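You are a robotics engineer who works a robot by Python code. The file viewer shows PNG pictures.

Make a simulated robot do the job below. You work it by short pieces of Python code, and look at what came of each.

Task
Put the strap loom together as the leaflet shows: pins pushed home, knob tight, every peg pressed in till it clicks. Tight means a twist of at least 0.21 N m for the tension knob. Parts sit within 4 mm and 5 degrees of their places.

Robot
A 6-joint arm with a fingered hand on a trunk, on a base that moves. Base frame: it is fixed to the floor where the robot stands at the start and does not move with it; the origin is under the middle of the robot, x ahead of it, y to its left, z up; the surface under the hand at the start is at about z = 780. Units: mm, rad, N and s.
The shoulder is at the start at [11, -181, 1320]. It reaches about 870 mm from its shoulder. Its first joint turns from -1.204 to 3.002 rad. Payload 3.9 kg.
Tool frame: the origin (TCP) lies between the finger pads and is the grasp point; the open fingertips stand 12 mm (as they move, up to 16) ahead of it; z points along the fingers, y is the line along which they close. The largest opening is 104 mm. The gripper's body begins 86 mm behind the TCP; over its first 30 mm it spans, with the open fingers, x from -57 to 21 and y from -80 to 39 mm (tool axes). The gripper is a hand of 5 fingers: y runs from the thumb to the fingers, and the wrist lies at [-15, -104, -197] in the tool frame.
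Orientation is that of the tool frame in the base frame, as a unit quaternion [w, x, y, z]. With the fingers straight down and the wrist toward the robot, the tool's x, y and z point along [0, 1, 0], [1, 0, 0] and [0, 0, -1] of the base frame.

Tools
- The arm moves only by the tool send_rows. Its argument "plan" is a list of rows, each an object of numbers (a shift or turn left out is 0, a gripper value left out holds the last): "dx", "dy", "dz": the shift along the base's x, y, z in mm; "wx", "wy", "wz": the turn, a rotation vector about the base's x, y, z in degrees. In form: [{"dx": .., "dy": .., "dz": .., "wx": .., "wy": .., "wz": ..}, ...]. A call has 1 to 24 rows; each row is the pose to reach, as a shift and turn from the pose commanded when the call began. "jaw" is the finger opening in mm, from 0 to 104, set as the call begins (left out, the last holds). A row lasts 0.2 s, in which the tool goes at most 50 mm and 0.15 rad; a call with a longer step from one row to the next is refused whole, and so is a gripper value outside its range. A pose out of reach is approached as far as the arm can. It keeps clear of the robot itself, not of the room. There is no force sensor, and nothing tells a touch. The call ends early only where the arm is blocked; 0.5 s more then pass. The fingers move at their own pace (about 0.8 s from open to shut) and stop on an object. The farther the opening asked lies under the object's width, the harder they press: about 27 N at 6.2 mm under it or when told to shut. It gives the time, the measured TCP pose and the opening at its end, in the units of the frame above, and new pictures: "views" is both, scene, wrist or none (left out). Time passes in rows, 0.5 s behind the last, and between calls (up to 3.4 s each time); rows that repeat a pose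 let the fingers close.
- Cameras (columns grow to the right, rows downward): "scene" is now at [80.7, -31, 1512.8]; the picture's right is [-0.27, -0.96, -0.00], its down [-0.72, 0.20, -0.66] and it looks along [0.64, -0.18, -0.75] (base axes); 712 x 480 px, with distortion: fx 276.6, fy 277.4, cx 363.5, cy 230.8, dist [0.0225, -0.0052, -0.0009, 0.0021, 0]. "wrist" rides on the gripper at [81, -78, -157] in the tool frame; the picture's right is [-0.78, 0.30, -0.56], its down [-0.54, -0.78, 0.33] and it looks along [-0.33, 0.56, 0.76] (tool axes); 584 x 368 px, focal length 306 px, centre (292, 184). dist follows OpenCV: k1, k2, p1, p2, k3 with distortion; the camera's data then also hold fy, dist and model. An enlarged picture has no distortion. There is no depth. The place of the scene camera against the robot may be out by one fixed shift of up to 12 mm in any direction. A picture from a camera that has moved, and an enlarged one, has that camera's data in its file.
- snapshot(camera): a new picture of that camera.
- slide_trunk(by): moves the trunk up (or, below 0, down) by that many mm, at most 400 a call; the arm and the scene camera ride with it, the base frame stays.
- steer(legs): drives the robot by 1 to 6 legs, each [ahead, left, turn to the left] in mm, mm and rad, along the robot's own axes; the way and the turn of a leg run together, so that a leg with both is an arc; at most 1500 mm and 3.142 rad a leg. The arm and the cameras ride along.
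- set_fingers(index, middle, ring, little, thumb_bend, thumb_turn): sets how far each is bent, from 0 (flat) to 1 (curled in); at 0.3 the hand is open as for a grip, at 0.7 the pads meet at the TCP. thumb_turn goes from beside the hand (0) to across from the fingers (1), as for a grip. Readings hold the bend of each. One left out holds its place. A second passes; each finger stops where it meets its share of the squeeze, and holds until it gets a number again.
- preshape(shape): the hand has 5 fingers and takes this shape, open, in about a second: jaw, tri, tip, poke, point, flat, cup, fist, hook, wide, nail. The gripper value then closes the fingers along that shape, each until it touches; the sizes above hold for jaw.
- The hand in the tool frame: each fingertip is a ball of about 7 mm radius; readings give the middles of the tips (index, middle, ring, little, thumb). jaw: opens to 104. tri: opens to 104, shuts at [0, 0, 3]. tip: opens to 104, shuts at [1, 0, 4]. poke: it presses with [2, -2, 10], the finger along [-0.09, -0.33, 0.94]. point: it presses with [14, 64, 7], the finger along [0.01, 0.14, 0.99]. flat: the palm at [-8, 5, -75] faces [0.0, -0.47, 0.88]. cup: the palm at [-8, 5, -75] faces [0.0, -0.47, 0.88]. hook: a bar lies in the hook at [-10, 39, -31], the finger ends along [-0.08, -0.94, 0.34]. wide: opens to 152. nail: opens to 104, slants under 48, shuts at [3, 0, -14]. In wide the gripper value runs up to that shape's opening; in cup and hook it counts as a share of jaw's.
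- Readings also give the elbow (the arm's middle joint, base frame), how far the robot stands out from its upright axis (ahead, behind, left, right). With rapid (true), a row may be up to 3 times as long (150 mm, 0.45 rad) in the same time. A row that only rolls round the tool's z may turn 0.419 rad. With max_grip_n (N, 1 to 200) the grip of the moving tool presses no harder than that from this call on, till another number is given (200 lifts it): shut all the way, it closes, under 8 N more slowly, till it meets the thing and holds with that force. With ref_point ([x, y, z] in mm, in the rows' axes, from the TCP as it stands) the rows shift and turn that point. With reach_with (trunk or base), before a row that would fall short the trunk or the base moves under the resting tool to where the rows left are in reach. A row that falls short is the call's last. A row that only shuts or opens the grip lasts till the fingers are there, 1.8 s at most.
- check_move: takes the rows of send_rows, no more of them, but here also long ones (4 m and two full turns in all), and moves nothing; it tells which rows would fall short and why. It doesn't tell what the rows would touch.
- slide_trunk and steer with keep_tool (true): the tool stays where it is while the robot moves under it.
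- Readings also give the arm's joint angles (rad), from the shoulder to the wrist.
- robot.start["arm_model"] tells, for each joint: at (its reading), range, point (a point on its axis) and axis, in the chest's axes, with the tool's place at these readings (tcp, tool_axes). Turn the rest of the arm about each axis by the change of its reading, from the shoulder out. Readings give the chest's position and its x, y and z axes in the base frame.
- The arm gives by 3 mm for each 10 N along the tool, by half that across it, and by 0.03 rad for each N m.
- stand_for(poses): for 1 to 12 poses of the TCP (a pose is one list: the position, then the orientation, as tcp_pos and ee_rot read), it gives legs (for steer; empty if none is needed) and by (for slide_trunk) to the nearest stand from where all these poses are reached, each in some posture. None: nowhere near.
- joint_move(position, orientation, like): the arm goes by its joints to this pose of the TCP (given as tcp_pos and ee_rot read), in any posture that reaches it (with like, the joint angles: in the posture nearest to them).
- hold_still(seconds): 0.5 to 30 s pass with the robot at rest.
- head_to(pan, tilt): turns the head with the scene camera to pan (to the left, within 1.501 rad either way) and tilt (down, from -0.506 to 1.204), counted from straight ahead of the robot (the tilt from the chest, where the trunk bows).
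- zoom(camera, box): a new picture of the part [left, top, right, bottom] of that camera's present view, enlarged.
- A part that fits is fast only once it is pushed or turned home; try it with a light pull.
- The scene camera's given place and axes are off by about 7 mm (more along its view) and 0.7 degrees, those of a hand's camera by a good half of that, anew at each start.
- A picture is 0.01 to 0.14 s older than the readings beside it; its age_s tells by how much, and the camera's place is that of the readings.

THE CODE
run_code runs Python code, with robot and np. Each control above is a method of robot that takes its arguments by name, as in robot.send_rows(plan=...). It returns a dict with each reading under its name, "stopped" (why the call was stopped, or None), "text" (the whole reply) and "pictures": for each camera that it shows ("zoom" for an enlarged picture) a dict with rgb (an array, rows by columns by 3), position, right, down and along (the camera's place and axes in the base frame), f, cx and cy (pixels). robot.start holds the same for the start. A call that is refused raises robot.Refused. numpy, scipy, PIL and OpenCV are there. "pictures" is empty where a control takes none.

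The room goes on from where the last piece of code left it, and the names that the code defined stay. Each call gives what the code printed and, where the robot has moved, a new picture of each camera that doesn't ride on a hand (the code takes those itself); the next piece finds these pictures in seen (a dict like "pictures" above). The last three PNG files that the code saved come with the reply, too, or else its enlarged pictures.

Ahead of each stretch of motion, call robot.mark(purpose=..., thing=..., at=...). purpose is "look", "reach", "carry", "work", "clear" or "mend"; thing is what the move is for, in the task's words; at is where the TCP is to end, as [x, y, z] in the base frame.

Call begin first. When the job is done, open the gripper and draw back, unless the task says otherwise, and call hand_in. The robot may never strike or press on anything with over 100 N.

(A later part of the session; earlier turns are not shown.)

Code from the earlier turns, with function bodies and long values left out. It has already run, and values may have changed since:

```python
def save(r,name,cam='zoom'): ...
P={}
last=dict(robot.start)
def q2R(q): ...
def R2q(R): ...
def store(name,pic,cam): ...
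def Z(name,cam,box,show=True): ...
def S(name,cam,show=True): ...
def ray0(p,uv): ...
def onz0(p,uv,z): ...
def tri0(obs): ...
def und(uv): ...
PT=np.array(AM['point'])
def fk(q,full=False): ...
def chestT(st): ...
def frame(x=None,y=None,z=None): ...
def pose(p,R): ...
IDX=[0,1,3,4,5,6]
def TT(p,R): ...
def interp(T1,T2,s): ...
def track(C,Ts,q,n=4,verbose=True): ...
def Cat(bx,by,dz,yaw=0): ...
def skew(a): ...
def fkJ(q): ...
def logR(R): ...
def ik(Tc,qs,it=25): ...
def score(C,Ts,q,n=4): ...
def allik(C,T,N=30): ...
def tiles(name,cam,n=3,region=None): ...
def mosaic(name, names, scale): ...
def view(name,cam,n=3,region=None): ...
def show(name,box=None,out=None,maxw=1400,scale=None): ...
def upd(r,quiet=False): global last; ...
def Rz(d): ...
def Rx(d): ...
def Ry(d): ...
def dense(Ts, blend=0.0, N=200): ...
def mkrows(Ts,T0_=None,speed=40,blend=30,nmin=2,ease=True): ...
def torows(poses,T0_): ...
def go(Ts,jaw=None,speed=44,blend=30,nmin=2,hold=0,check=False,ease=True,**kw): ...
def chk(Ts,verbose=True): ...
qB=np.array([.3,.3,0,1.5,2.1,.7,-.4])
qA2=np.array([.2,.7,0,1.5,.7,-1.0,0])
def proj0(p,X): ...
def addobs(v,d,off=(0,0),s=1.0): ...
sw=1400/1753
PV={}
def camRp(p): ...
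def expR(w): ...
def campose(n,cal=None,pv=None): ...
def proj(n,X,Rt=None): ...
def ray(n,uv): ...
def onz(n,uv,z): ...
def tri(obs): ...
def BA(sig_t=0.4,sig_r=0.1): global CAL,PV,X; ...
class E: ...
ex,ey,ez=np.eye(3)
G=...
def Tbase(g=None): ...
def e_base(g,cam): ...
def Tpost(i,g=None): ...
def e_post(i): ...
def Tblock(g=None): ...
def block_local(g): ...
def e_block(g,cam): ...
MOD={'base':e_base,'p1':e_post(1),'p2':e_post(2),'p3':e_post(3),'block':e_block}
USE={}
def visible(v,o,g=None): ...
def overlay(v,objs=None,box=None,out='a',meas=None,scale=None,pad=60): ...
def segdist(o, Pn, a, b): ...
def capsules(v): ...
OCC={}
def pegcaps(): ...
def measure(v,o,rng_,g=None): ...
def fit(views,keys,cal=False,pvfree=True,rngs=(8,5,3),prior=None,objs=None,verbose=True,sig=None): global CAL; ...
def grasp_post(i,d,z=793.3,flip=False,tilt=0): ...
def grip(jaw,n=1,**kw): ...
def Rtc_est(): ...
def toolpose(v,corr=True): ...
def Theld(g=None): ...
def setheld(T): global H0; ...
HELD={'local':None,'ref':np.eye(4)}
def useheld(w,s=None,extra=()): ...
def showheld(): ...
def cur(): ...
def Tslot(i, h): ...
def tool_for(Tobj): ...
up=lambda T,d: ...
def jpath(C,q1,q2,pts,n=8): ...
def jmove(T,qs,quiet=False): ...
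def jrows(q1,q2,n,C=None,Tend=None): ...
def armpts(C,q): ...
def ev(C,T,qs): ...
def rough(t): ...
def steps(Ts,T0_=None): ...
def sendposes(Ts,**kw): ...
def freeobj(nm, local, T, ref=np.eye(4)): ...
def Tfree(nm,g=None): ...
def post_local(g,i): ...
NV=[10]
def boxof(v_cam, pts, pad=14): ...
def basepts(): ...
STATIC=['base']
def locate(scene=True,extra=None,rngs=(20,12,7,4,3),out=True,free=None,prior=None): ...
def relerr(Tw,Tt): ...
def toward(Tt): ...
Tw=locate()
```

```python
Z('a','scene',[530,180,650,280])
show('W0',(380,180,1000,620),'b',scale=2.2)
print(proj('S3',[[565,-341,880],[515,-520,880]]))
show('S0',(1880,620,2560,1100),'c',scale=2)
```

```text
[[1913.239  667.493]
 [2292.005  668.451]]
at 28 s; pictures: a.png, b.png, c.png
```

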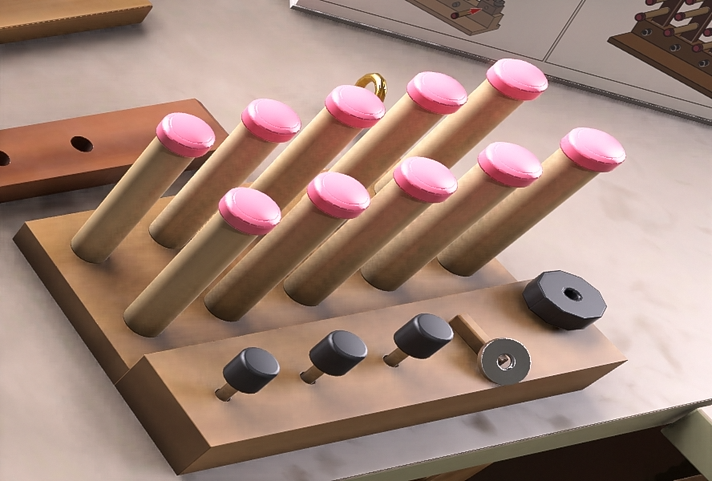

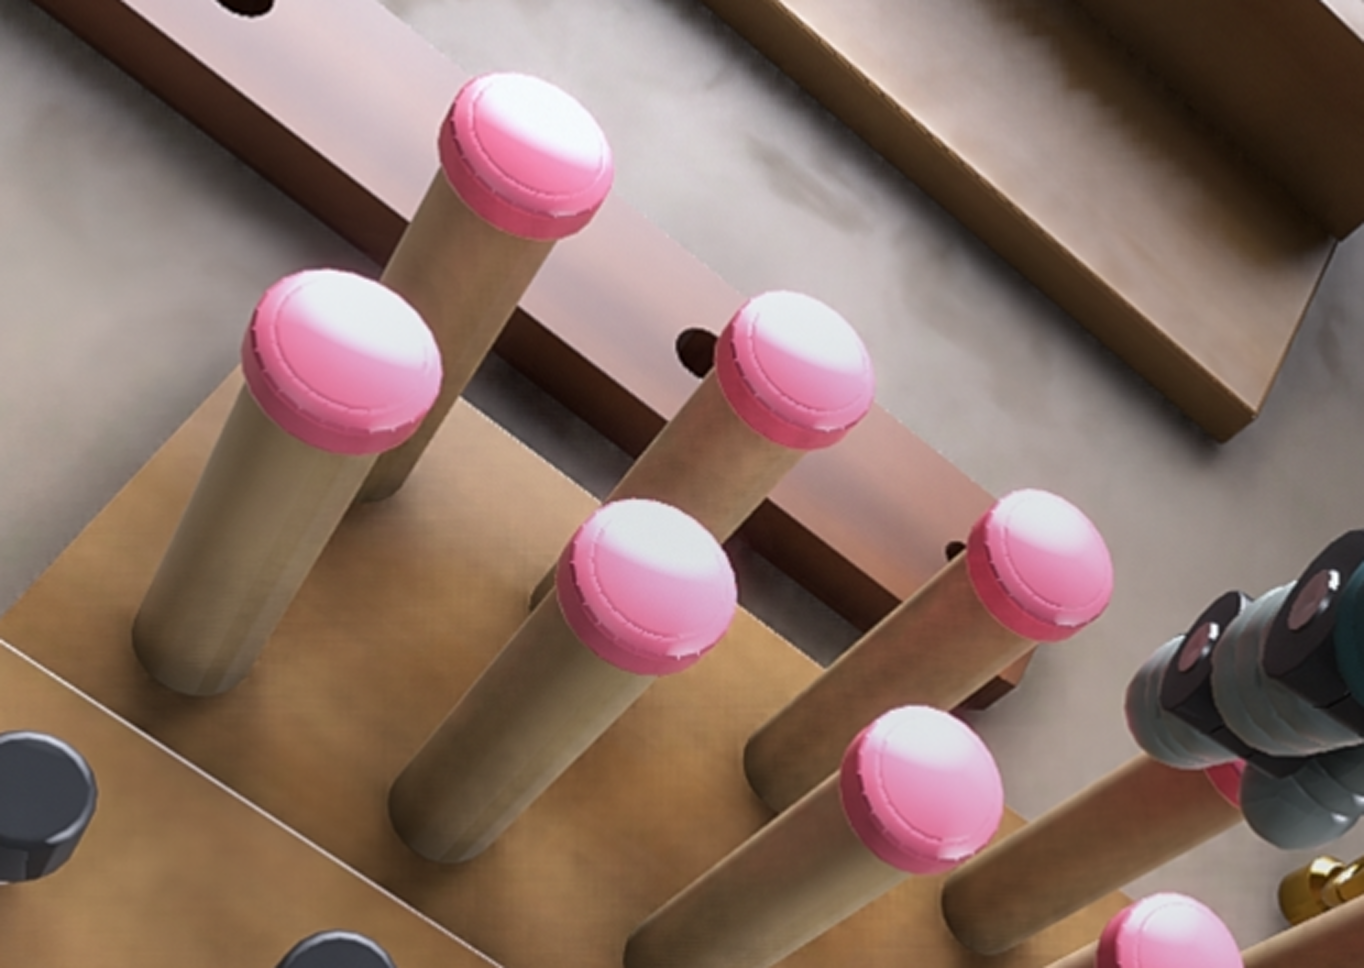

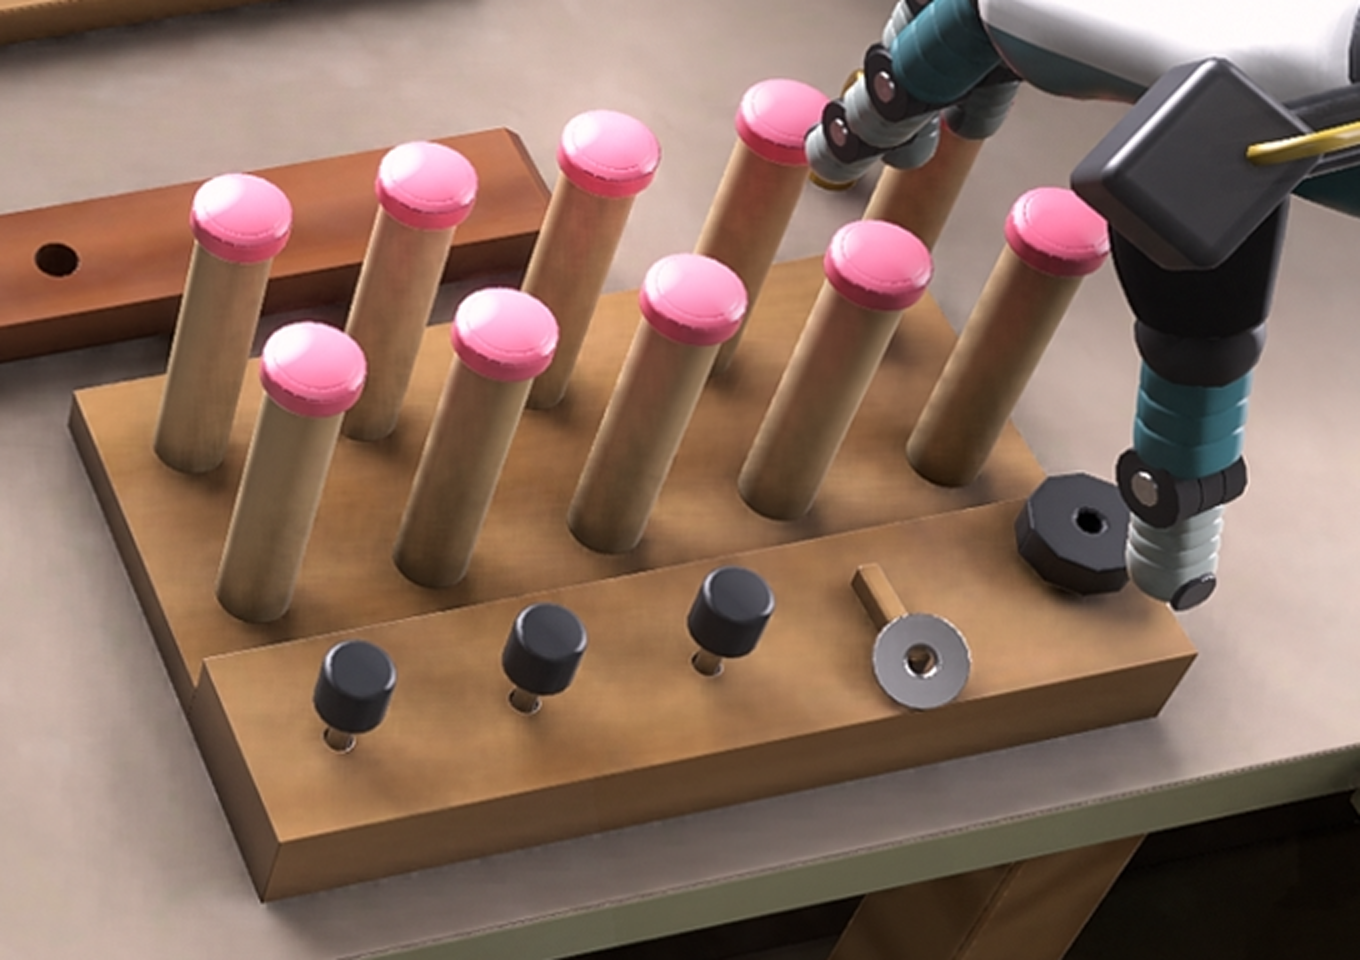

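```python
s0=lambda u,v:('S0',(1880+u/2,620+v/2));w0=lambda u,v:('W0',(380+u/2.2,180+v/2.2))
cp=[tri([s0(*a),w0(*b)]) for a,b in [((241,209),(530,145)),((427,178),(800,360)),((611,147),(1048,558)),((313,360),(343,348)),((507,325),(652,577)),((696,292),(927,780))]]
for c in cp: print(c)
print('foot',tri([s0(253,594),w0(194,640)]))
wd=lambda u,v:('W0',(u/sw,v/sw))
pn=[tri([s0(*a),wd(*b)]) for a,b in [((358,671),(312,431)),((550,631),(425,502)),((738,593),(528,565))]]
print(pn)
print('washer',tri([s0(921,660),wd(585,662)]),'knob',tri([s0(1090,519),wd(709,670)]))
for uv in[(279,841),(1197,654),(206,659)]: print(onz(*s0(*uv),809.5))
print(onz(*s0(262,903),G['zt']),onz(*s0(74,391),797),onz(*s0(339,739),809.5))
```

```text
(array([ 563.804, -341.822,  894.166]), [0.26, 0.26])
(array([ 560.784, -391.52 ,  894.4  ]), [0.0, 0.0])
(array([ 557.938, -441.726,  894.409]), [0.19, 0.19])
(array([ 513.32 , -338.761,  895.45 ]), [0.19, 0.19])
(array([ 510.437, -388.799,  895.612]), [0.13, 0.13])
(array([ 506.961, -437.843,  896.549]), [0.11, 0.11])
foot (array([ 513.716, -339.432,  796.333]), [0.34, 0.34])
[(array([ 458.663, -336.211,  840.941]), [0.25, 0.25]), (array([ 455.306, -385.532,  843.052]), [0.26, 0.26]), (array([ 452.441, -434.572,  844.508]), [0.16, 0.16])]
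washer (array([ 435.733, -485.03 ,  817.9  ]), [0.12, 0.12]) knob (array([ 456.67 , -542.451,  829.023]), [0.12, 0.12])
[ 436.323 -310.832  809.5  ]
[ 422.307 -559.573  809.5  ]
[ 490.272 -314.298  809.5  ]
[ 435.41  -310.751  780.752] [ 589.234 -318.468  797.   ] [ 459.084 -337.109  809.5  ]
at 28 s; pictures: none, as the robot has not moved
```

```python
s1=lambda u,v:('S1',(750+u,250+v));s0b=lambda u,v:('S0',(880+u,250+v));s4=lambda u,v:('S4',(300+u,300+v))
ring1=tri([s1(119,98),s0b(84,116)]);rod1=tri([s1(521,0),s0b(515,33)]);print('ringR',ring1,'foot',tri([s1(155,348),s0b(173,364),s4(540,218)]),'footL',onz(*s4(322,252),812))
print('rod feet',tri([s1(508,203),s0b(543,235),s4(878,75)]),tri([s1(697,173),s0b(728,210),s4(1065,50)]))
print('sill',tri([s4(300,58),('W2',(975/sw,140/sw))]))
print('eye',tri([s1(395,283),s0b(431,311)]))
print('leaflet',onz('S2',(1750+417,450+110),781),onz('S2',(1750+999,450+278),781),onz('S2',(1750+423,450+0),781))
ryaw=np.degrees(np.arctan2(-(436.3-422.3),(559.6-310.8)));print(ryaw)
Trk=TT([513.5,-339.0,796.5],Rz(-3.35))
PEGXY=[tuple((Trk@[r*50,-50*i,0,1])[:2]) for r in(1,0) for i in range(5)];print(np.array(PEGXY))
def pegcaps(): return [(np.array([x,y,800.]),np.array([x,y,888.]),13) for x,y in PEGXY]
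OBST={}
def obox(nm,T,lo,hi): OBST[nm]=('b',np.linalg.inv(T),(np.array(lo,float)+hi)/2,(np.array(hi,float)-lo)/2)
def ocap(nm,a,b,r): OBST[nm]=('c',np.array(a,float),np.array(b,float),r)
obox('table',TT([435,-100,0],Rz(-3)),[0,-1200,745],[700,660,780.7]);obox('sidetable',np.eye(4),[-600,-1300,745],[420,-590,781])
obox('beam',Tbase(),[0,-200,-66],[44,200,0]);obox('foot',Tbase(),[-76,-200,-66],[64,200,-50.5])
ocap('stud',(Tbase()@[22,-172,0,1])[:3],(Tbase()@[22,-172,48,1])[:3],3)
obox('rack',Trk,[-78,-222,-16],[78,25,13]);obox('block',Tblock(),[-35,-20,0],[35,20,32])
for i,(x,y) in enumerate(PEGXY): ocap(f'peg{i}',[x,y,797],[x,y,886],12)
obox('tray',TT([765,-20,780],Rz(-8)),[-50,-55,0],[50,55,22])
obox('post1',Tslot(1,-48),[0,-20,-9],[223,20,9])
def sdf(Pn,skip=()):
    out={}
    for nm,o in OBST.items():
        if nm in skip: continue
        if o[0]=='b':
            d=np.abs(Pn@o[1][:3,:3].T+o[1][:3,3]-o[2])-o[3];out[nm]=np.linalg.norm(np.maximum(d,0),axis=1)+np.minimum(d.max(1),0)
        else:
            ab=o[2]-o[1];t=np.clip((Pn-o[1])@ab/(ab@ab),0,1);out[nm]=np.linalg.norm(Pn-o[1]-np.outer(t,ab),axis=1)-o[3]
    return out
```

```text
ringR (array([866.075, 128.055, 991.302]), [0.06, 0.06]) foot (array([856.564, 130.658, 817.141]), [0.29, 1.0, 0.85]) footL [867.505 254.911 812.   ]
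rod feet (array([ 929.019, -103.806,  804.51 ]), [0.57, 0.08, 0.49]) (array([ 917.603, -226.203,  808.013]), [1.22, 0.52, 0.73])
sill (array([1007.115,  242.663,  842.761]), [6.89, 6.89])
eye (array([901.089, -23.13 , 782.228]), [0.0, 0.0])
leaflet [ 713.925 -620.321  781.   ] [ 516.324 -852.828  781.   ] [ 796.106 -688.709  781.   ]
-3.2206427063285727
[[ 563.415 -341.922]
 [ 560.493 -391.836]
 [ 557.571 -441.751]
 [ 554.649 -491.665]
 [ 551.728 -541.58 ]
 [ 513.5   -339.   ]
 [ 510.578 -388.915]
 [ 507.656 -438.829]
 [ 504.735 -488.744]
 [ 501.813 -538.658]]
at 28 s; pictures: none, as the robot has not moved
```

```python
ocap('beadR',[857,130,790],[857,130,985],15);ocap('beadL',[868,255,790],[868,255,985],15);obox('beadstand',TT([860,192,781],Rz(-5)),[-30,-92,0],[30,92,32])
ocap('rod1',[929,-104,790],[929,-104,945],3);ocap('rod2',[918,-226,790],[918,-226,945],3)
obox('sill',TT([1005,0,0],Rz(-3)),[0,-760,815],[200,250,850]);obox('wall',TT([1040,0,0],Rz(-3)),[0,-1200,0],[200,900,2000])
Rl=frame(x=[-197.6,-232.5,0],z=[0,0,1]);obox('leaflet',TT([714,-620,781],Rl),[0,0,0],[450,110,300])
obox('beadboard',TT([520,385,781],Rz(-4)),[-70,-165,0],[70,165,28])
obox('post2',Tpost(2),[0,-20,-9],[278,20,9]);obox('post3',Tpost(3),[0,-20,-9],[168,20,9])
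def chain(a,b,r1,r2=None,n=None):
    a=np.array(a,float);b=np.array(b,float);n=n or max(2,int(np.linalg.norm(b-a)/max(r1*0.6,4))+1);u=np.linspace(0,1,n)[:,None]
    return np.c_[a+(b-a)*u,r1+((r2 or r1)-r1)*u]
def handsph(op=40,tips=None):
    h=op/2+7;tips=np.array(tips if tips is not None else [[6,h,3.5],[-11,h,4],[-28,h,0],[-43,h+2,-12],[0,-h,3]],float);S_=[]
    for t,kn in zip(tips[:4],[(10,40,-72),(-8,42,-74),(-26,40,-76),(-44,34,-80)]):
        mid=np.array([(t[0]+kn[0])/2,max(t[1],30)*0.45+32,(t[2]+kn[2])/2+2]);S_+=[chain(t,mid,7.5,10),chain(mid,kn,10,11)]
    mid=np.array([0,min(tips[4][1],-20)*0.6-24,-32]);S_+=[chain(tips[4],mid,7.5,11),chain(mid,(0,-40,-85),12,21)]
    for x in(-38,-16,4): S_.append(chain((x,24,-84),(x*0.7-5,-35,-118),20,26))
    S_+=[chain((-15,-52,-128),(-15,-104,-197),38,52),chain((81,-80,-165),(81,-84,-172),29),chain((70,-84,-170),(10,-90,-175),12)]
    return np.concatenate(S_)
def robotsph(C,q,T=None,op=40,held=None,tips=None):
    T=C@fk(q) if T is None else T;H=handsph(op,tips);H=np.c_[H[:,:3]@T[:3,:3].T+T[:3,3],H[:,3]]
    el,fe,wr=armpts(C,q);sh=(C@[*PT[1],1])[:3];d=(fe-el);d/=np.linalg.norm(d)
    A=np.concatenate([chain(wr,fe,54,54),chain(fe,fe-d*70,50,48),chain(fe-d*70,fe-d*190,38),chain(fe-d*190,el,52,58),chain(el,sh,58)])
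    out={'hand':H,'arm':A}
    if held is not None: out['held']=np.c_[held[:,:3]@T[:3,:3].T+T[:3,3],held[:,3]]
    return out
def clearance(Ts,q=None,C=None,op=40,held=None,skip=(),thr=25,verbose=True,tips=None):
    C=chestT(last) if C is None else C;q=np.array(last['joint angles']) if q is None else q;Ci=np.linalg.inv(C);worst={};qs=[];we=0
    for i,T in enumerate(Ts):
        if isinstance(T,tuple): T,q=T
        q,e=ik(Ci@T,q,40);we=max(we,e);qs.append(q)
        for part,Sx in robotsph(C,q,T,op,held,tips).items():
            for nm,d in sdf(Sx[:,:3],skip).items():
                m=(d-Sx[:,3]).min()
                if m<worst.get((part,nm),(thr,))[0]: worst[(part,nm)]=(round(float(m)),i)
    qs=np.array(qs)
    if verbose: print('ikerr %.1f'%we,'q end',qs[-1][IDX].round(2),'min',qs.min(0)[IDX].round(2),'max',qs.max(0)[IDX].round(2),'\n  close:',worst)
    return worst,qs
def postsph(L,Tl): 
    s=np.concatenate([chain((9,y,0),(L-9,y,0),9) for y in(-11,11)]);return np.c_[s[:,:3]@Tl[:3,:3].T+Tl[:3,3],s[:,3]]
Tg2=grasp_post(2,200,z=G['zt']+13.0);print(Tg2)
C=chestT(last);qn=np.array(last['joint angles'])
Tb=cur()@TT([25,0,-70],np.eye(3));qb=ik(np.linalg.inv(C)@Tb,qn)[0]
Tp2=up(Tg2,130);Tp2[:3,3]+=[0,25,0];qp=ik(np.linalg.inv(C)@Tp2,qA2,60)[0];print(qb,qp)
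path=[(C@fk(qb*(1-s)+qp*s),qb*(1-s)+qp*s) for s in np.linspace(0,1,21)]
print(np.array([T[:3,3] for T,q in path[::2]]).round(0))
clearance(path,op=66);clearance([interp(Tp2,Tg2,s) for s in np.linspace(0,1,8)],q=qp,op=66);
```

```text
[[   0.053    0.999    0.     637.374]
 [   0.999   -0.053    0.    -278.745]
 [   0.       0.      -1.     793.752]
 [   0.       0.       0.       1.   ]]
[ 0.298  0.507  0.     1.718  2.4    0.824 -0.499] [ 0.244  1.151  0.     1.715  1.052 -1.163  0.206]
[[ 771. -160.  954.]
 [ 778. -155.  996.]
 [ 781. -141. 1025.]
 [ 780. -122. 1038.]
 [ 776. -105. 1034.]
 [ 766.  -97. 1017.]
 [ 752. -102.  991.]
 [ 733. -121.  963.]
 [ 707. -155.  939.]
 [ 675. -201.  924.]
 [ 637. -254.  924.]]
ikerr 0.0 q end [ 0.24  1.15  1.71  1.05 -1.16  0.21] min [ 0.24  0.51  1.71  1.05 -1.16 -0.5 ] max [0.3  1.15 1.72 2.4  0.82 0.21] 
  close: {}
ikerr 0.0 q end [ 0.25  0.9   1.44  0.92 -1.01 -0.06] min [ 0.22  0.9   1.44  0.92 -1.16 -0.06] max [ 0.25  1.15  1.71  1.05 -1.01  0.21] 
  close: {('hand', 'table'): (2, 7), ('hand', 'post2'): (12, 7), ('hand', 'peg0'): (16, 7)}
at 28 s; pictures: none, as the robot has not moved
```

```python
def release(jaw,Ts,wait=2,speed=35,blend=20,**kw):
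    Tc=cur();poses=[Tc]*wait+mkrows(Ts,Tc,speed,blend);return sendposes(poses,jaw=float(jaw),**kw)
robot.mark(purpose='clear',thing='three-hole upright',at=Tb[:3,3].round(0).tolist())
release(66,[cur()@TT([2,0,-30],np.eye(3)),Tb])
robot.mark(purpose='reach',thing='four-hole upright',at=Tg2[:3,3].round(0).tolist())
try: r=jmove(Tp2,qp)
except robot.Refused as e: print('refused',e)
```

```text
t 30.1 tcp [768.7, -158.5, 953.3] rot [0.037, 0.708, 0.0, 0.705] open 65.0 q [0.295, 0.492, 0.0, 1.728, 2.389, 0.829, -0.511] stopped None
  off target [-2.64  0.27 -1.95] [-0.06  0.18 -0.07]
t 33.8 tcp [636.7, -254.1, 924.4] rot [-0.001, 0.726, 0.687, -0.001] open 65.0 q [0.267, 1.124, 0.0, 1.726, 1.023, -1.201, 0.211] stopped None
  off target [-0.51 -0.03 -0.59] [ 0.02  0.2  -0.01] wanted q [ 0.25  1.14  0.    1.71  1.04 -1.17  0.2 ]
at 34 s; pictures: scene
```

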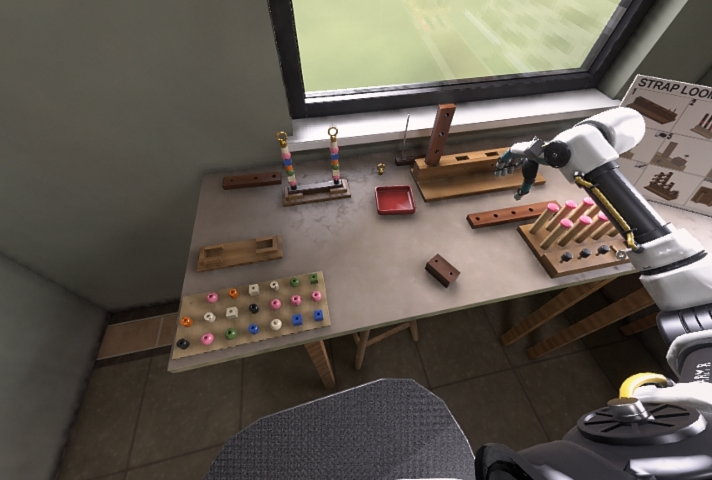

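```python
view('W14','wrist',3);view('S14','scene',6,(400,90,640,290))
k1=freeobj('up1',lambda g,c:post_up(g,1),Tslot(1,-47.8))
def post_up(g,i):
    e=E();L=g[f'p{i}L'];w=g['pw']/2;t=g['pt']/2
    e.box([50,-w,-t],[L,w,t],(24,8,4),skip=[(1,0,0),(1,0,1),(2,0,0),(2,0,1)])
    for j in range(1,5):
        if f'p{i}h{j}' in g: e.circ([g[f'p{i}h{j}'],0,t],ex,ey,g['hr'],ez,20)
    return e
USE['W14']=['base','p2','up1'];USE['S14']=['base','p2','up1','block'];OCC['S14']=pegcaps();OCC['W14']=pegcaps()
b0=[G[k] for k in('bx','by','byaw')]
fit(['W14','S14'],k1+['bx','by','byaw','p2x','p2y','p2yaw']);print(b0);relerr(Tfree('up1'),Tslot(1,-47.8))
overlay('W14',box=(0,0,1753,1105),out='a');Z('b','scene',[405,130,525,210])
```

```text
up1_x=-0.26(0.26) up1_y=-0.12(0.29) up1_z=0.44(0.39) up1_a=-0.34(0.43) up1_b=0.04(0.16) up1_c=-0.02(0.13) bx=813.00(0.22) by=-315.10(0.20) byaw=-3.00(0.06) p2x=626.74(0.25) p2y=-478.71(0.16) p2yaw=86.97(0.04)
  W14 261 med 0.18 in 0.95 [ 0.404  0.032 -0.079  0.028 -0.019 -0.026]
  S14 598 med 0.17 in 0.95 [-0.411  0.228  0.318 -0.047 -0.027 -0.009]
[812.9243134297265, -314.97578359646394, -3.0802987146123932]
error in base axes [-0.31 -0.03 -0.26] deg [ 0.02  0.04 -0.42]
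a box (0, 0, 1753, 1105) scale 0.799
at 34 s; pictures: a.png, b.png
```

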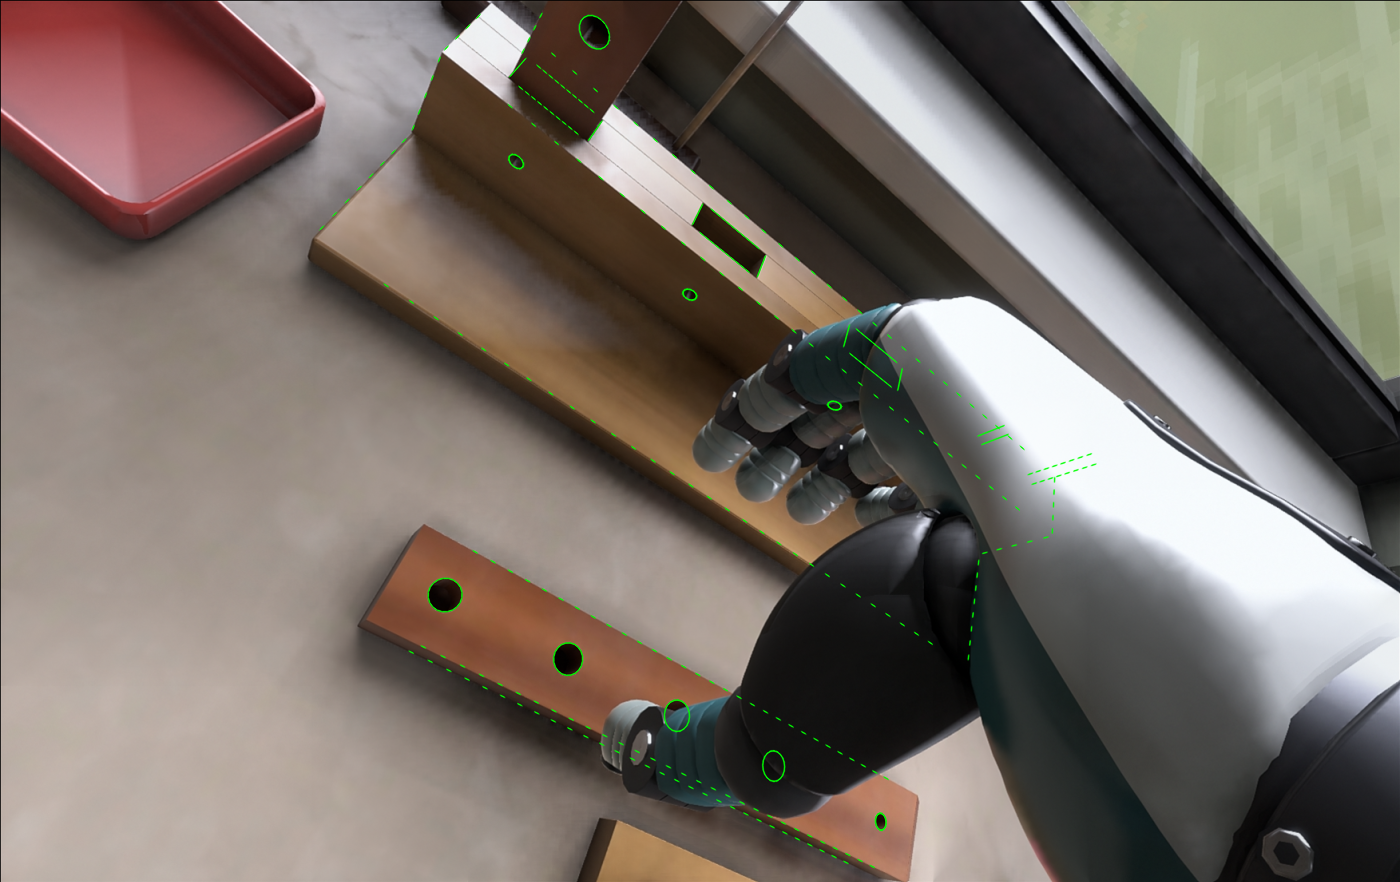

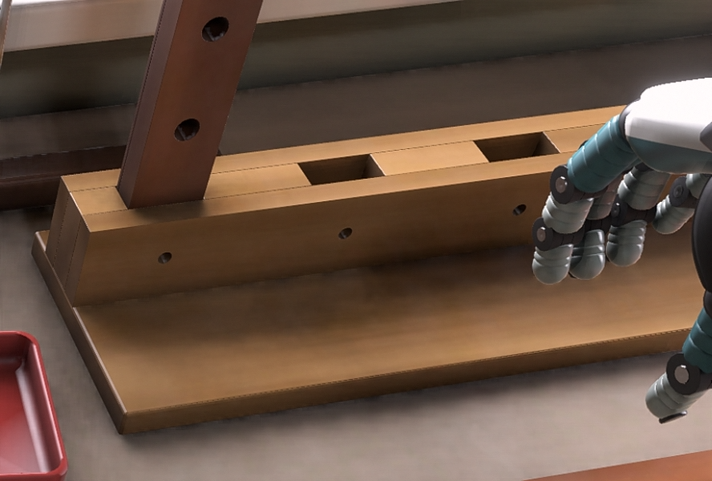

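```python
Tg2=grasp_post(2,199,z=G['zt']+13.2)@TT([0,1,0],np.eye(3))
go([up(Tg2,70),Tg2],speed=35)
grip(0)
HELD.update(local=lambda g,c:post_local(g,2),ref=TT([-199,0,0],np.eye(3)))
setheld(np.linalg.inv(cur())@Tpost(2)@TT([199,0,0],Rz(-1)))
Tw=locate(scene=False,extra=[]);overlay(HELD['w'],box=(0,0,1753,1105))
```

```text
t 35.2 tcp [639.7, -279.6, 792.8] rot [0.002, 0.727, 0.687, 0.001] open 65.0 q [0.26, 0.881, 0.0, 1.44, 0.895, -1.023, -0.051] stopped None
  off target [ 1.65  0.2  -1.08] [ 0.02 -0.29 -0.09]
t 37.0 tcp [639.6, -279.7, 793.0] rot [0.002, 0.727, 0.687, 0.001] open 33.4 q [0.26, 0.883, 0.0, 1.44, 0.895, -1.023, -0.051] stopped None
[[6.2, 23.7, 3.2], [-10.1, 22.5, 4.0], [-27.7, 23.1, 0.0], [-43.0, 19.2, -11.9], [0.8, -26.5, 2.6]] [0.58, 0.58, 0.58, 0.62, 0.55, 1.0]
fW14_x=0.05(0.38) fW14_y=-0.81(0.39) fW14_z=0.38(0.40) fW14_a=0.10(0.27) fW14_b=-0.10(0.12) fW14_c=-0.60(0.07)
  W14 101 med 0.18 in 1.00 [ 0.001  0.    -0.     0.    -0.     0.   ]
held at [-0.148 -1.316  3.306] axes x [ 1.     0.027 -0.002] z [-0.003  0.007 -1.   ]
a box (0, 0, 1753, 1105) scale 0.799
at 37 s; pictures: scene, a.png
```

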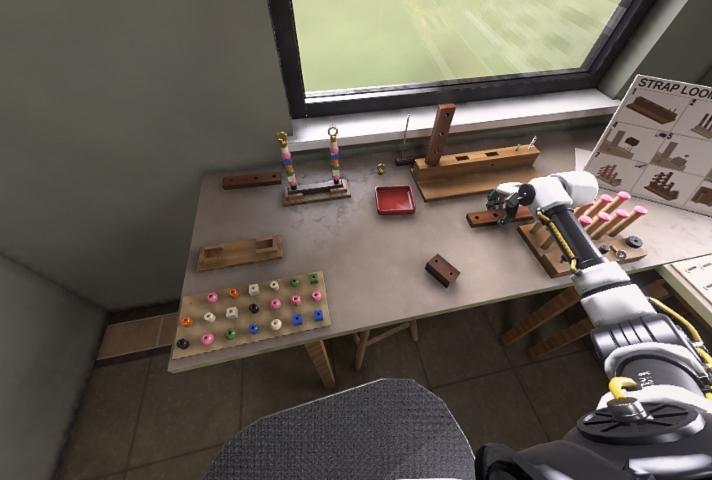

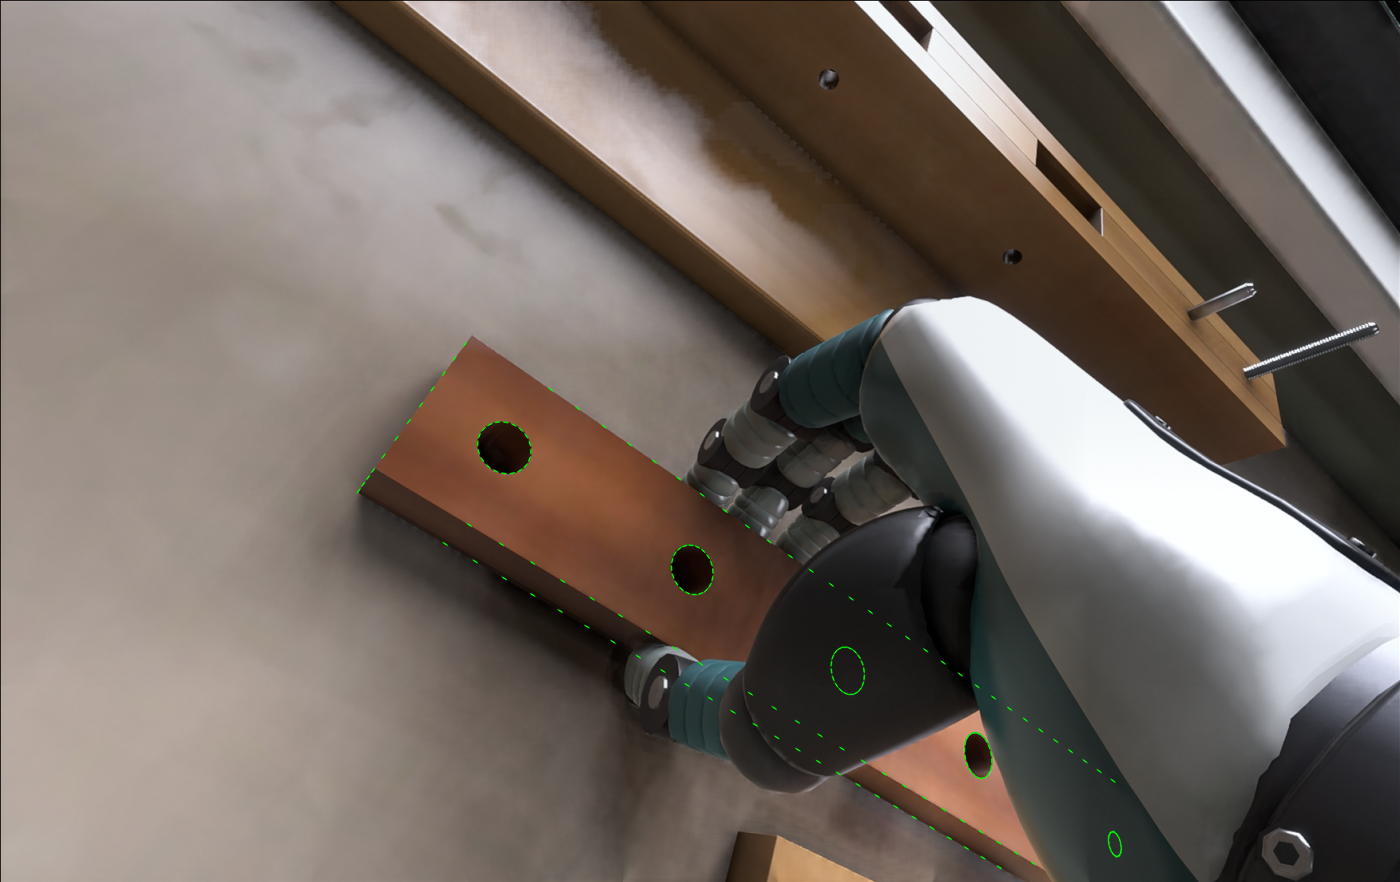

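```python
NV[0]=20
C=chestT(last);qn=np.array(last['joint angles']);hs=postsph(278,Theld()@HELD['ref'])
Tl=up(cur(),150);Tl[:3,3]+=[10,10,0];ql=ik(np.linalg.inv(C)@Tl,qn,60)[0]
Thi=tool_for(Tslot(2,45));q2=ik(np.linalg.inv(C)@Thi,qB,60)[0];print(ql,q2,Thi[:3,3])
def jposes(q1,T1,q2,T2,n,C=None,bump=None):
    C=chestT(last) if C is None else C;Ea=np.linalg.inv(C@fk(q1))@T1;Eb=np.linalg.inv(C@fk(q2))@T2;out=[]
    for s in (np.linspace(0,1,n+1)[1:] if np.isscalar(n) else n):
        q=q1*(1-s)+q2*s
        if bump is not None: q=q+np.array(bump)*4*s*(1-s)
        out.append((C@fk(q)@interp(Ea,Eb,s),q))
    return out
path=jposes(ql,Tl,q2,Thi,20)
for T,q in path[1::2]: print(T[:3,3].round(0),(T@Theld()@HELD['ref'])[:3,3].round(0),(T@Theld()@HELD['ref']@[278,0,0,1])[:3].round(0))
clearance(path,held=hs,skip=['post2'],thr=50);print(steps([p[0] for p in path],Tl))
chk([up(cur(),75),Tl]+[p[0] for p in path]+[tool_for(Tslot(2,-48))])
print(ev(C,tool_for(Tslot(2,-48)),qB))
```

```text
[ 0.407  1.069  0.     1.618  1.018 -1.278  0.101] [ 0.691  0.707  0.     1.411  2.812  0.74  -0.777] [ 834.591 -262.542 1090.815]
[ 696. -225.  960.] [ 705. -421.  924.] [ 691. -147.  969.]
[ 734. -188.  992.] [ 767. -375.  930.] [ 721. -113. 1011.]
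[ 764. -164. 1034.] [ 814. -339.  952.] [ 746.  -93. 1062.]
[ 787. -156. 1079.] [ 847. -317.  980.] [ 765.  -89. 1115.]
[ 802. -163. 1120.] [ 867. -311. 1002.] [ 780. -102. 1164.]
[ 813. -184. 1149.] [ 876. -314. 1012.] [ 791. -129. 1201.]
[ 820. -212. 1161.] [ 876. -319. 1003.] [ 802. -166. 1223.]
[ 826. -239. 1154.] [ 869. -317.  976.] [ 812. -206. 1224.]
[ 831. -258. 1129.] [ 857. -299.  936.] [ 825. -240. 1206.]
[ 835. -263. 1091.] [ 838. -261.  892.] [ 838. -261. 1170.]
ikerr 0.0 q end [ 0.69  0.71  1.41  2.81  0.74 -0.78] min [ 0.42  0.71  1.41  1.11 -1.18 -0.78] max [0.69 1.05 1.61 2.81 0.74 0.06] 
  close: {('hand', 'post1'): (38, 5), ('held', 'post1'): (34, 6), ('held', 'beam'): (45, 19)}
(np.float64(33.496872399544145), np.float64(0.14773077365172432))
would fall short: row 15, 16, 17, 18, 19, 20, 21, 22, 23 (row 15: the arm can't take that pose from this posture; short by 4.0 mm and 0.035 rad; another posture of the arm reaches the last pose; with reach_with the robot looks for a place from which the rows are in reach)
[0.6, 0.62, 1.3, 2.56, 0.61, -0.55] e0 sv0.30 elbow [ 333. -108.  967.] fore [ 623. -170. 1034.] wrist [ 644. -147.  980.]
at 37 s; pictures: scene
```

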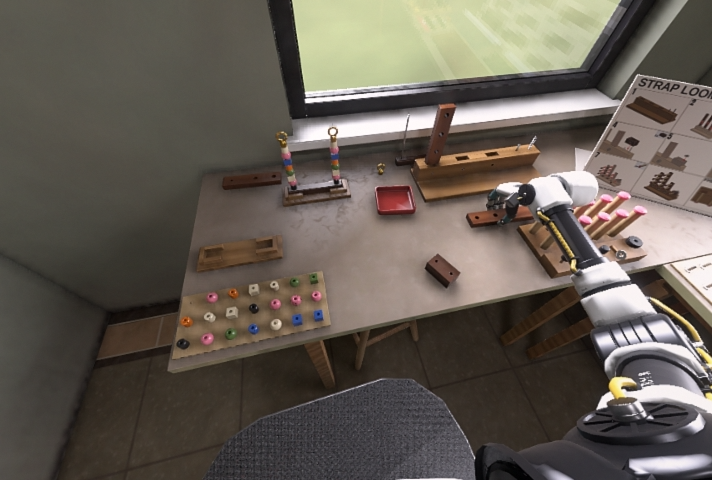

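```python
robot.mark(purpose='carry',thing='four-hole upright',at=tool_for(Tslot(2,-48))[:3,3].round(0).tolist())
r=upd(robot.slide_trunk(by=60));print(last['chest position'],last['chest axes'])
Tw=locate(scene=False,extra=[]);overlay(HELD['w'],box=(0,0,1753,1105))
```

```text
t 38.3 tcp [637.9, -279.4, 853.8] rot [0.001, 0.727, 0.687, 0.001] open 29.4 q [0.276, 0.843, 0.0, 1.393, 0.871, -1.045, -0.086] stopped None
[117.8, 260.7, 1246.8] [[0.9995, 0.0049, -0.0322], [-0.0047, 1.0, 0.0043], [0.0322, -0.0042, 0.9995]]
fW21_x=0.11(0.39) fW21_y=-0.34(0.40) fW21_z=-0.31(0.44) fW21_a=-0.33(0.27) fW21_b=-3.08(0.12) fW21_c=-1.51(0.08)
  W21 95 med 0.12 in 1.00 [-0. -0.  0. -0. -0. -0.]
held at [-0.046 -0.978  3.618] axes x [ 0.997  0.054 -0.056] z [-0.056 -0.001 -0.998]
a box (0, 0, 1753, 1105) scale 0.799
at 38 s; pictures: scene, a.png
```

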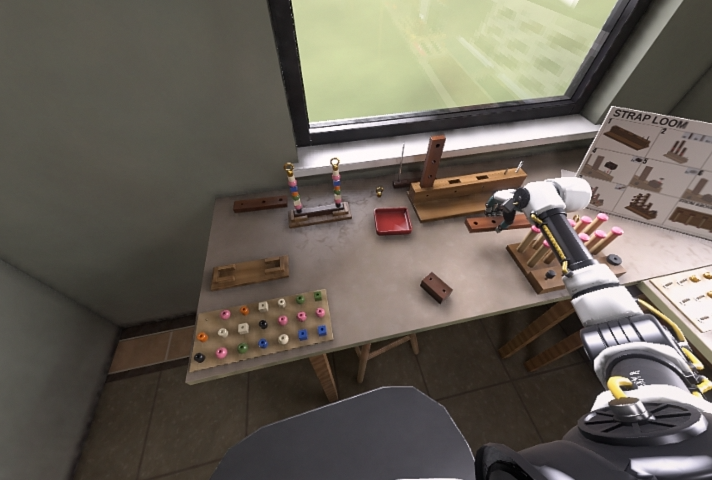

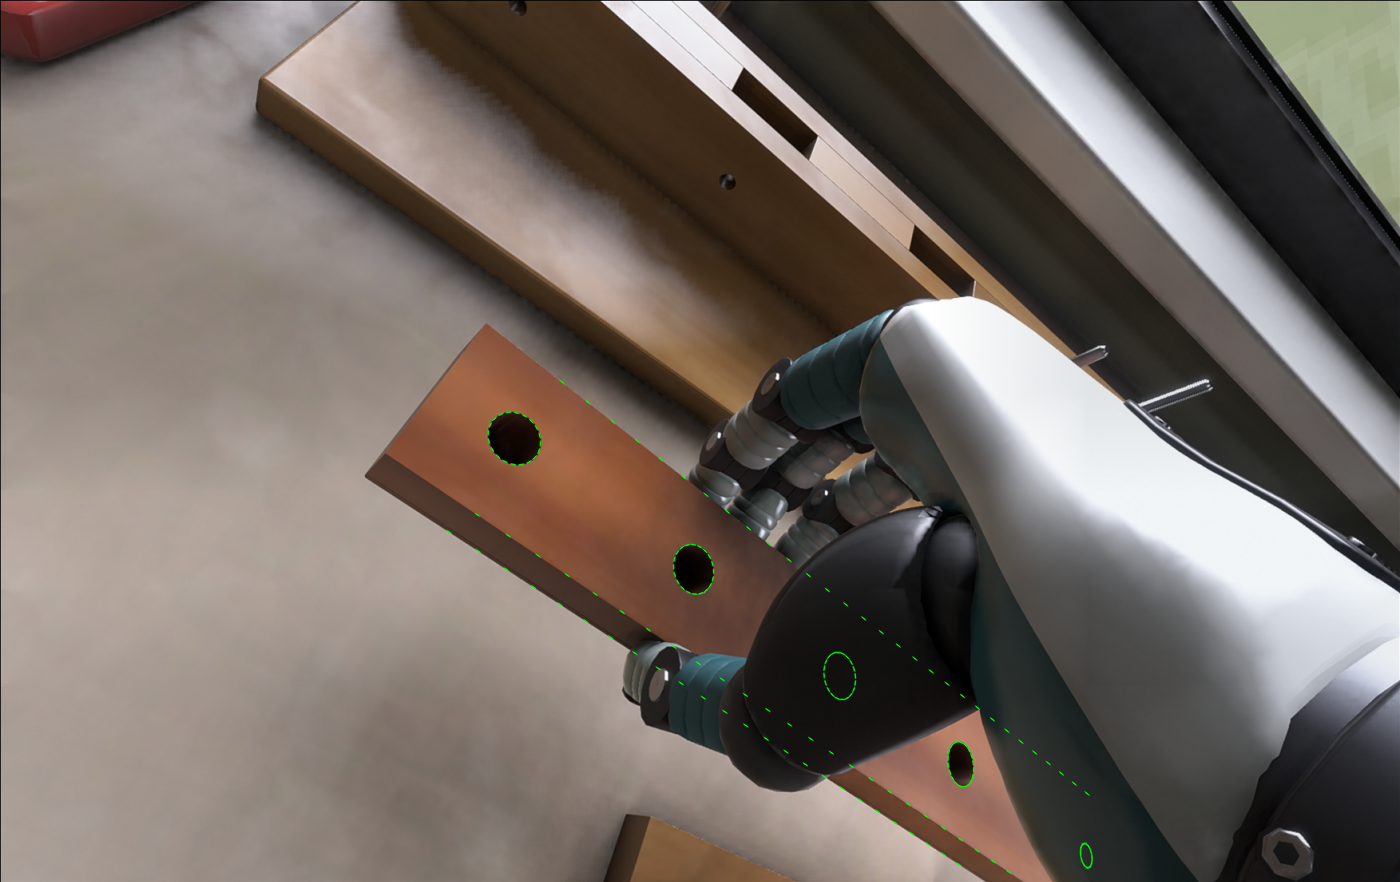

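```python
C=chestT(last);qn=np.array(last['joint angles']);hs=postsph(278,Theld()@HELD['ref']@TT([199,0,0],Ry(-6))@TT([-199,0,0],np.eye(3)))
Tl=up(cur(),90);Tl[:3,3]+=[15,-5,0];ql=ik(np.linalg.inv(C)@Tl,qn,60)[0]
Thi=tool_for(Tslot(2,40));q2=ik(np.linalg.inv(C)@Thi,qB,60)[0];print(ql,q2,Thi[:3,3],ev(C,tool_for(Tslot(2,-48)),qB))
path=jposes(ql,Tl,q2,Thi,20)
clearance([up(cur(),45),Tl]+path,held=hs,skip=['post2'],thr=50)
Ts=[p[0] for p in path[:7]]
go([Tl]+Ts,check=True)
```

```text
[ 0.416  0.921  0.     1.435  0.919 -1.223 -0.054] [ 0.625  0.638  0.     1.289  2.688  0.634 -0.732] [ 834.314 -262.205 1085.924] [0.59, 0.54, 1.12, 2.37, 0.5, -0.45] e0 sv0.23 elbow [ 335.  -85. 1023.] fore [ 628. -166. 1046.] wrist [ 642. -148.  988.]
ikerr 0.0 q end [ 0.62  0.64  1.29  2.69  0.63 -0.73] min [ 0.29  0.64  1.29  0.92 -1.22 -0.73] max [ 0.62  0.92  1.46  2.69  0.63 -0.04] 
  close: {('held', 'peg0'): (35, 0), ('held', 'peg1'): (32, 0), ('held', 'peg2'): (30, 0), ('held', 'peg3'): (37, 0), ('hand', 'post1'): (35, 7), ('held', 'post1'): (32, 10), ('held', 'beam'): (41, 21)}
11 rows; every row is in reach
fingertips at the last pose, as now bent (base frame): [[804.0, -181.0, 1061.0], [807.0, -195.0, 1054.0], [807.0, -212.0, 1049.0], [799.0, -230.0, 1048.0], [768.0, -177.0, 1027.0]]
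at 38 s; pictures: scene
```

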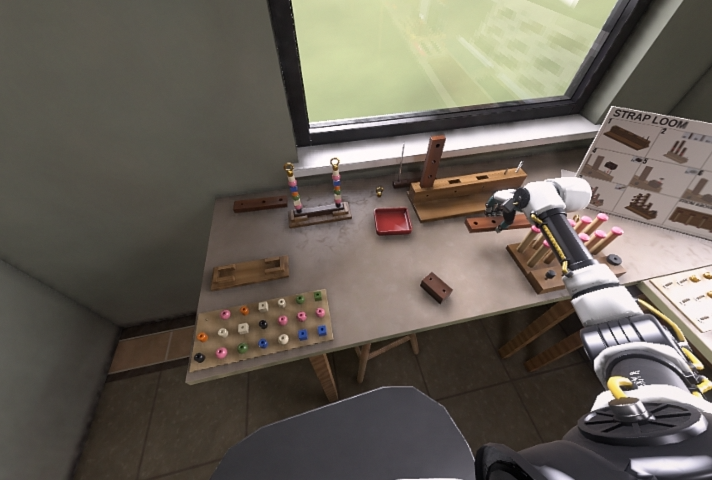

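```python
def cross_variant(path,delta):
    # push the path sideways where the wrist passes its straight point
    qs=np.array([p[1] for p in path]);C=chestT(last)
    dets=np.array([np.linalg.det(fkJ(q)[2]) for q in qs]);k=np.where(np.sign(dets[1:])!=np.sign(dets[:-1]))[0]
    if len(k)==0: return [p[0] for p in path]
    k=k[0];a=dets[k]/(dets[k]-dets[k+1]);qc=qs[k]*(1-a)+qs[k+1]*a
    U,s,Vt=np.linalg.svd(fkJ(qc)[2]);u=U[:,-1];u=u*np.sign(u[3:]@fkJ(qc)[4][4]+1e-9) if abs(u[3:]@fkJ(qc)[4][4])>0.3 else u*np.sign(u[np.argmax(np.abs(u))])
    out=[];n=len(path)
    for i,(T,q) in enumerate(path):
        w=np.exp(-0.5*((i-k-a)/2.5)**2)*delta*(i<n-1)
        out.append(TT(T[:3,3]+C[:3,:3]@u[:3]*200*w,expR(C[:3,:3]@u[3:]*w)@T[:3,:3]))
    return out
def scan(pre,path,post=(),ds=(-.04,-.03,-.02,-.01,0,.01,.02,.03,.04)):
    ok=[]
    for d in ds:
        t=chk(list(pre)+cross_variant(path,d)+list(post),False);ok.append(t.startswith('every'));print(d,'ok' if ok[-1] else t[:150])
    return ok
pre=[up(cur(),22),TT(up(cur(),62)[:3,3]+[8,-3,0],cur()[:3,:3])]
Tl=up(cur(),95);Tl[:3,3]+=[20,-3,0];ql=ik(np.linalg.inv(C)@Tl,qn,60)[0]
ss=np.r_[np.linspace(0,1,21)[1:-1]*1.03,1.0];ss=np.r_[np.linspace(0.02,0.98,20),1.0]
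path=jposes(ql,Tl,q2,Thi,ss);print(len(path),steps(pre+[p[0] for p in path]))
scan(pre,path,[tool_for(Tslot(2,-48))])
```

```text
21 (np.float64(42.064468270090124), np.float64(0.1367677830431676))
-0.04 would fall short: row 16, 17, 18, 19 (row 16: joint 4 at its end (1 is at the shoulder); short by 6.0 mm and 0.07 rad; another posture of the arm reac
-0.03 would fall short: row 16, 17, 18, 19, 20 (row 16: joint 4 at its end (1 is at the shoulder); short by 5.0 mm and 0.052 rad; another posture of the arm
-0.02 would fall short: row 16, 17, 18, 19, 20 (row 16: joint 4 at its end (1 is at the shoulder); short by 3.0 mm and 0.035 rad; another posture of the arm
-0.01 would fall short: row 17, 18, 19 (row 17: joint 4 at its end (1 is at the shoulder); short by 11.0 mm and 0.14 rad; another posture of the arm reaches
0 ok
0.01 would fall short: row 16, 17, 18, 19, 20, 21, 22, 23, 24 (row 16: the arm can't take that pose from this posture; short by 5.0 mm and 0.052 rad; anoth
0.02 would fall short: row 16, 17, 18, 19, 20, 21, 22, 23, 24 (row 16: the arm can't take that pose from this posture; short by 5.0 mm and 0.052 rad; anoth
0.03 would fall short: row 16, 17, 18, 19, 20, 21, 22, 23, 24 (row 16: the arm can't take that pose from this posture; short by 6.0 mm and 0.052 rad; anoth
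0.04 would fall short: row 16, 17, 18, 19, 20, 21, 22, 23, 24 (row 16: the arm can't take that pose from this posture; short by 7.0 mm and 0.052 rad; anoth
at 38 s; pictures: scene
```

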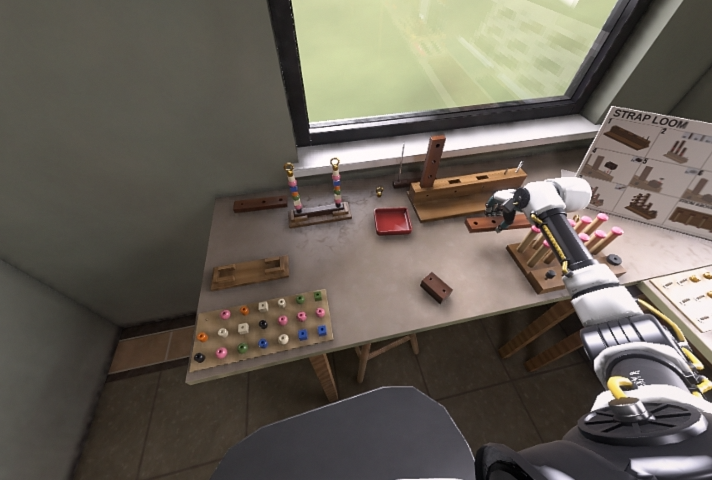

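```python
def scan(pre,path,post=(),ds=(-.02,-.015,-.01,-.005,0,.005,.01),verbose=False):
    ok=[]
    for d in ds:
        t=chk(list(pre)+cross_variant(path,d)+list(post),False);ok.append('ok' if t.startswith('every') else ('lim' if 'at its end' in t else ('stuck' if "can't take" in t else t[:80])))
    print(list(zip(ds,ok)));return ok
for b in (0,-0.3,-0.6):
    bump=[0,0,0,0,b,0,-b]
    path=jposes(ql,Tl,q2,Thi,ss,bump=bump);print(b,steps(pre+[p[0] for p in path]));clearance(path,held=hs,skip=['post2'],thr=40)
    scan(pre,path,[tool_for(Tslot(2,-48))])
```

```text
0 (np.float64(42.064468270090124), np.float64(0.1367677830431676))
ikerr 0.0 q end [ 0.62  0.64  1.29  2.69  0.63 -0.73] min [ 0.45  0.64  1.29  0.94 -1.21 -0.73] max [ 0.62  0.9   1.42  2.69  0.63 -0.07] 
  close: {('hand', 'post1'): (33, 6), ('held', 'post1'): (29, 8)}
[(-0.02, 'lim'), (-0.015, 'lim'), (-0.01, 'lim'), (-0.005, 'ok'), (0, 'ok'), (0.005, 'stuck'), (0.01, 'stuck')]
-0.3 (np.float64(41.98458852069805), np.float64(0.1347775413575097))
ikerr 0.0 q end [ 0.62  0.64  1.29  2.69  0.63 -0.73] min [ 0.45  0.64  1.29  0.91 -1.21 -0.73] max [ 0.62  0.9   1.42  2.69  0.63 -0.  ] 
  close: {}
[(-0.02, 'lim'), (-0.015, 'lim'), (-0.01, 'ok'), (-0.005, 'ok'), (0, 'stuck'), (0.005, 'stuck'), (0.01, 'stuck')]
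-0.6 (np.float64(42.4570958853757), np.float64(0.1515875347084246))
ikerr 0.0 q end [ 0.62  0.64  1.29  2.69  0.63 -0.73] min [ 0.45  0.64  1.29  0.86 -1.21 -0.73] max [0.62 0.9  1.42 2.69 0.63 0.25] 
  close: {}
[(-0.02, 'stuck'), (-0.015, 'ok'), (-0.01, 'ok'), (-0.005, 'ok'), (0, 'stuck'), (0.005, 'stuck'), (0.01, 'stuck')]
at 38 s; pictures: scene
```

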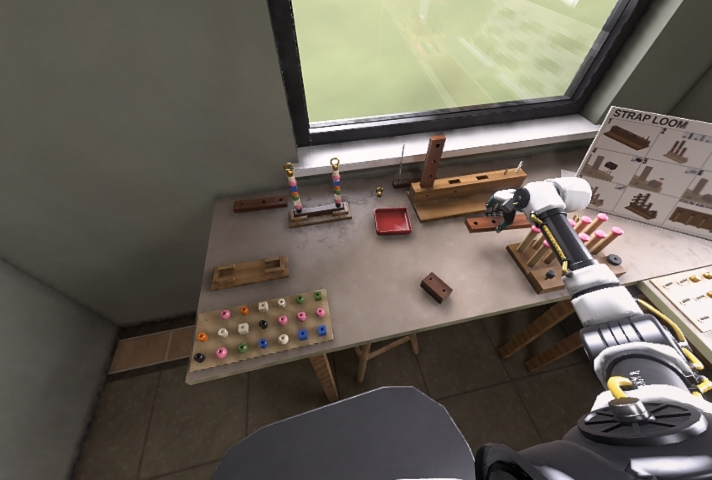

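```python
b=-0.45;path=jposes(ql,Tl,q2,Thi,ss,bump=[0,0,0,0,b,0,-b]);Ts=pre+cross_variant(path,-0.009);print(steps(Ts))
t=chk(Ts+[tool_for(Tslot(2,-48))])
if t.startswith('every') and steps(Ts)[1]<0.149:
    sendposes(Ts)
    STATIC=['base','up1']
    Tw=locate();relerr(Tw,Tslot(2,40));overlay(HELD['w'],box=(0,0,1753,1105),out='a');overlay(HELD['s'],out='b')
```

```text
(np.float64(42.15240735972536), np.float64(0.14299949120448577))
every row is in reach
t 43.4 tcp [834.8, -262.4, 1084.4] rot [0.038, 0.727, -0.001, 0.686] open 29.3 q [0.62, 0.63, 0.0, 1.307, 2.681, 0.651, -0.737] stopped None
  off target [ 2.04  0.09 -0.59] [ 0.1   0.17 -0.05]
fW22_x=-1.19(0.28) fW22_y=-0.24(0.36) fW22_z=-0.78(0.41) fW22_a=-2.48(0.61) fW22_b=2.02(0.27) fW22_c=1.07(0.23)
  W22 66 med 0.70 in 0.58 [-0.207 -0.461 -0.059 -0.07  -0.008 -0.015]
  S22 325 med 0.22 in 0.87 [-0.078  0.099  0.249 -0.022  0.017  0.003]
held at [-1.177 -1.356  4.649] axes x [ 0.999  0.037 -0.02 ] z [-0.019 -0.043 -0.999]
error in base axes [-4.87 -3.29 -1.61] deg [-0.98  2.19 -2.52]
a box (0, 0, 1753, 1105) scale 0.799
b box (31, 25, 881, 979) scale 1.048
at 43 s; pictures: scene, a.png, b.png
```

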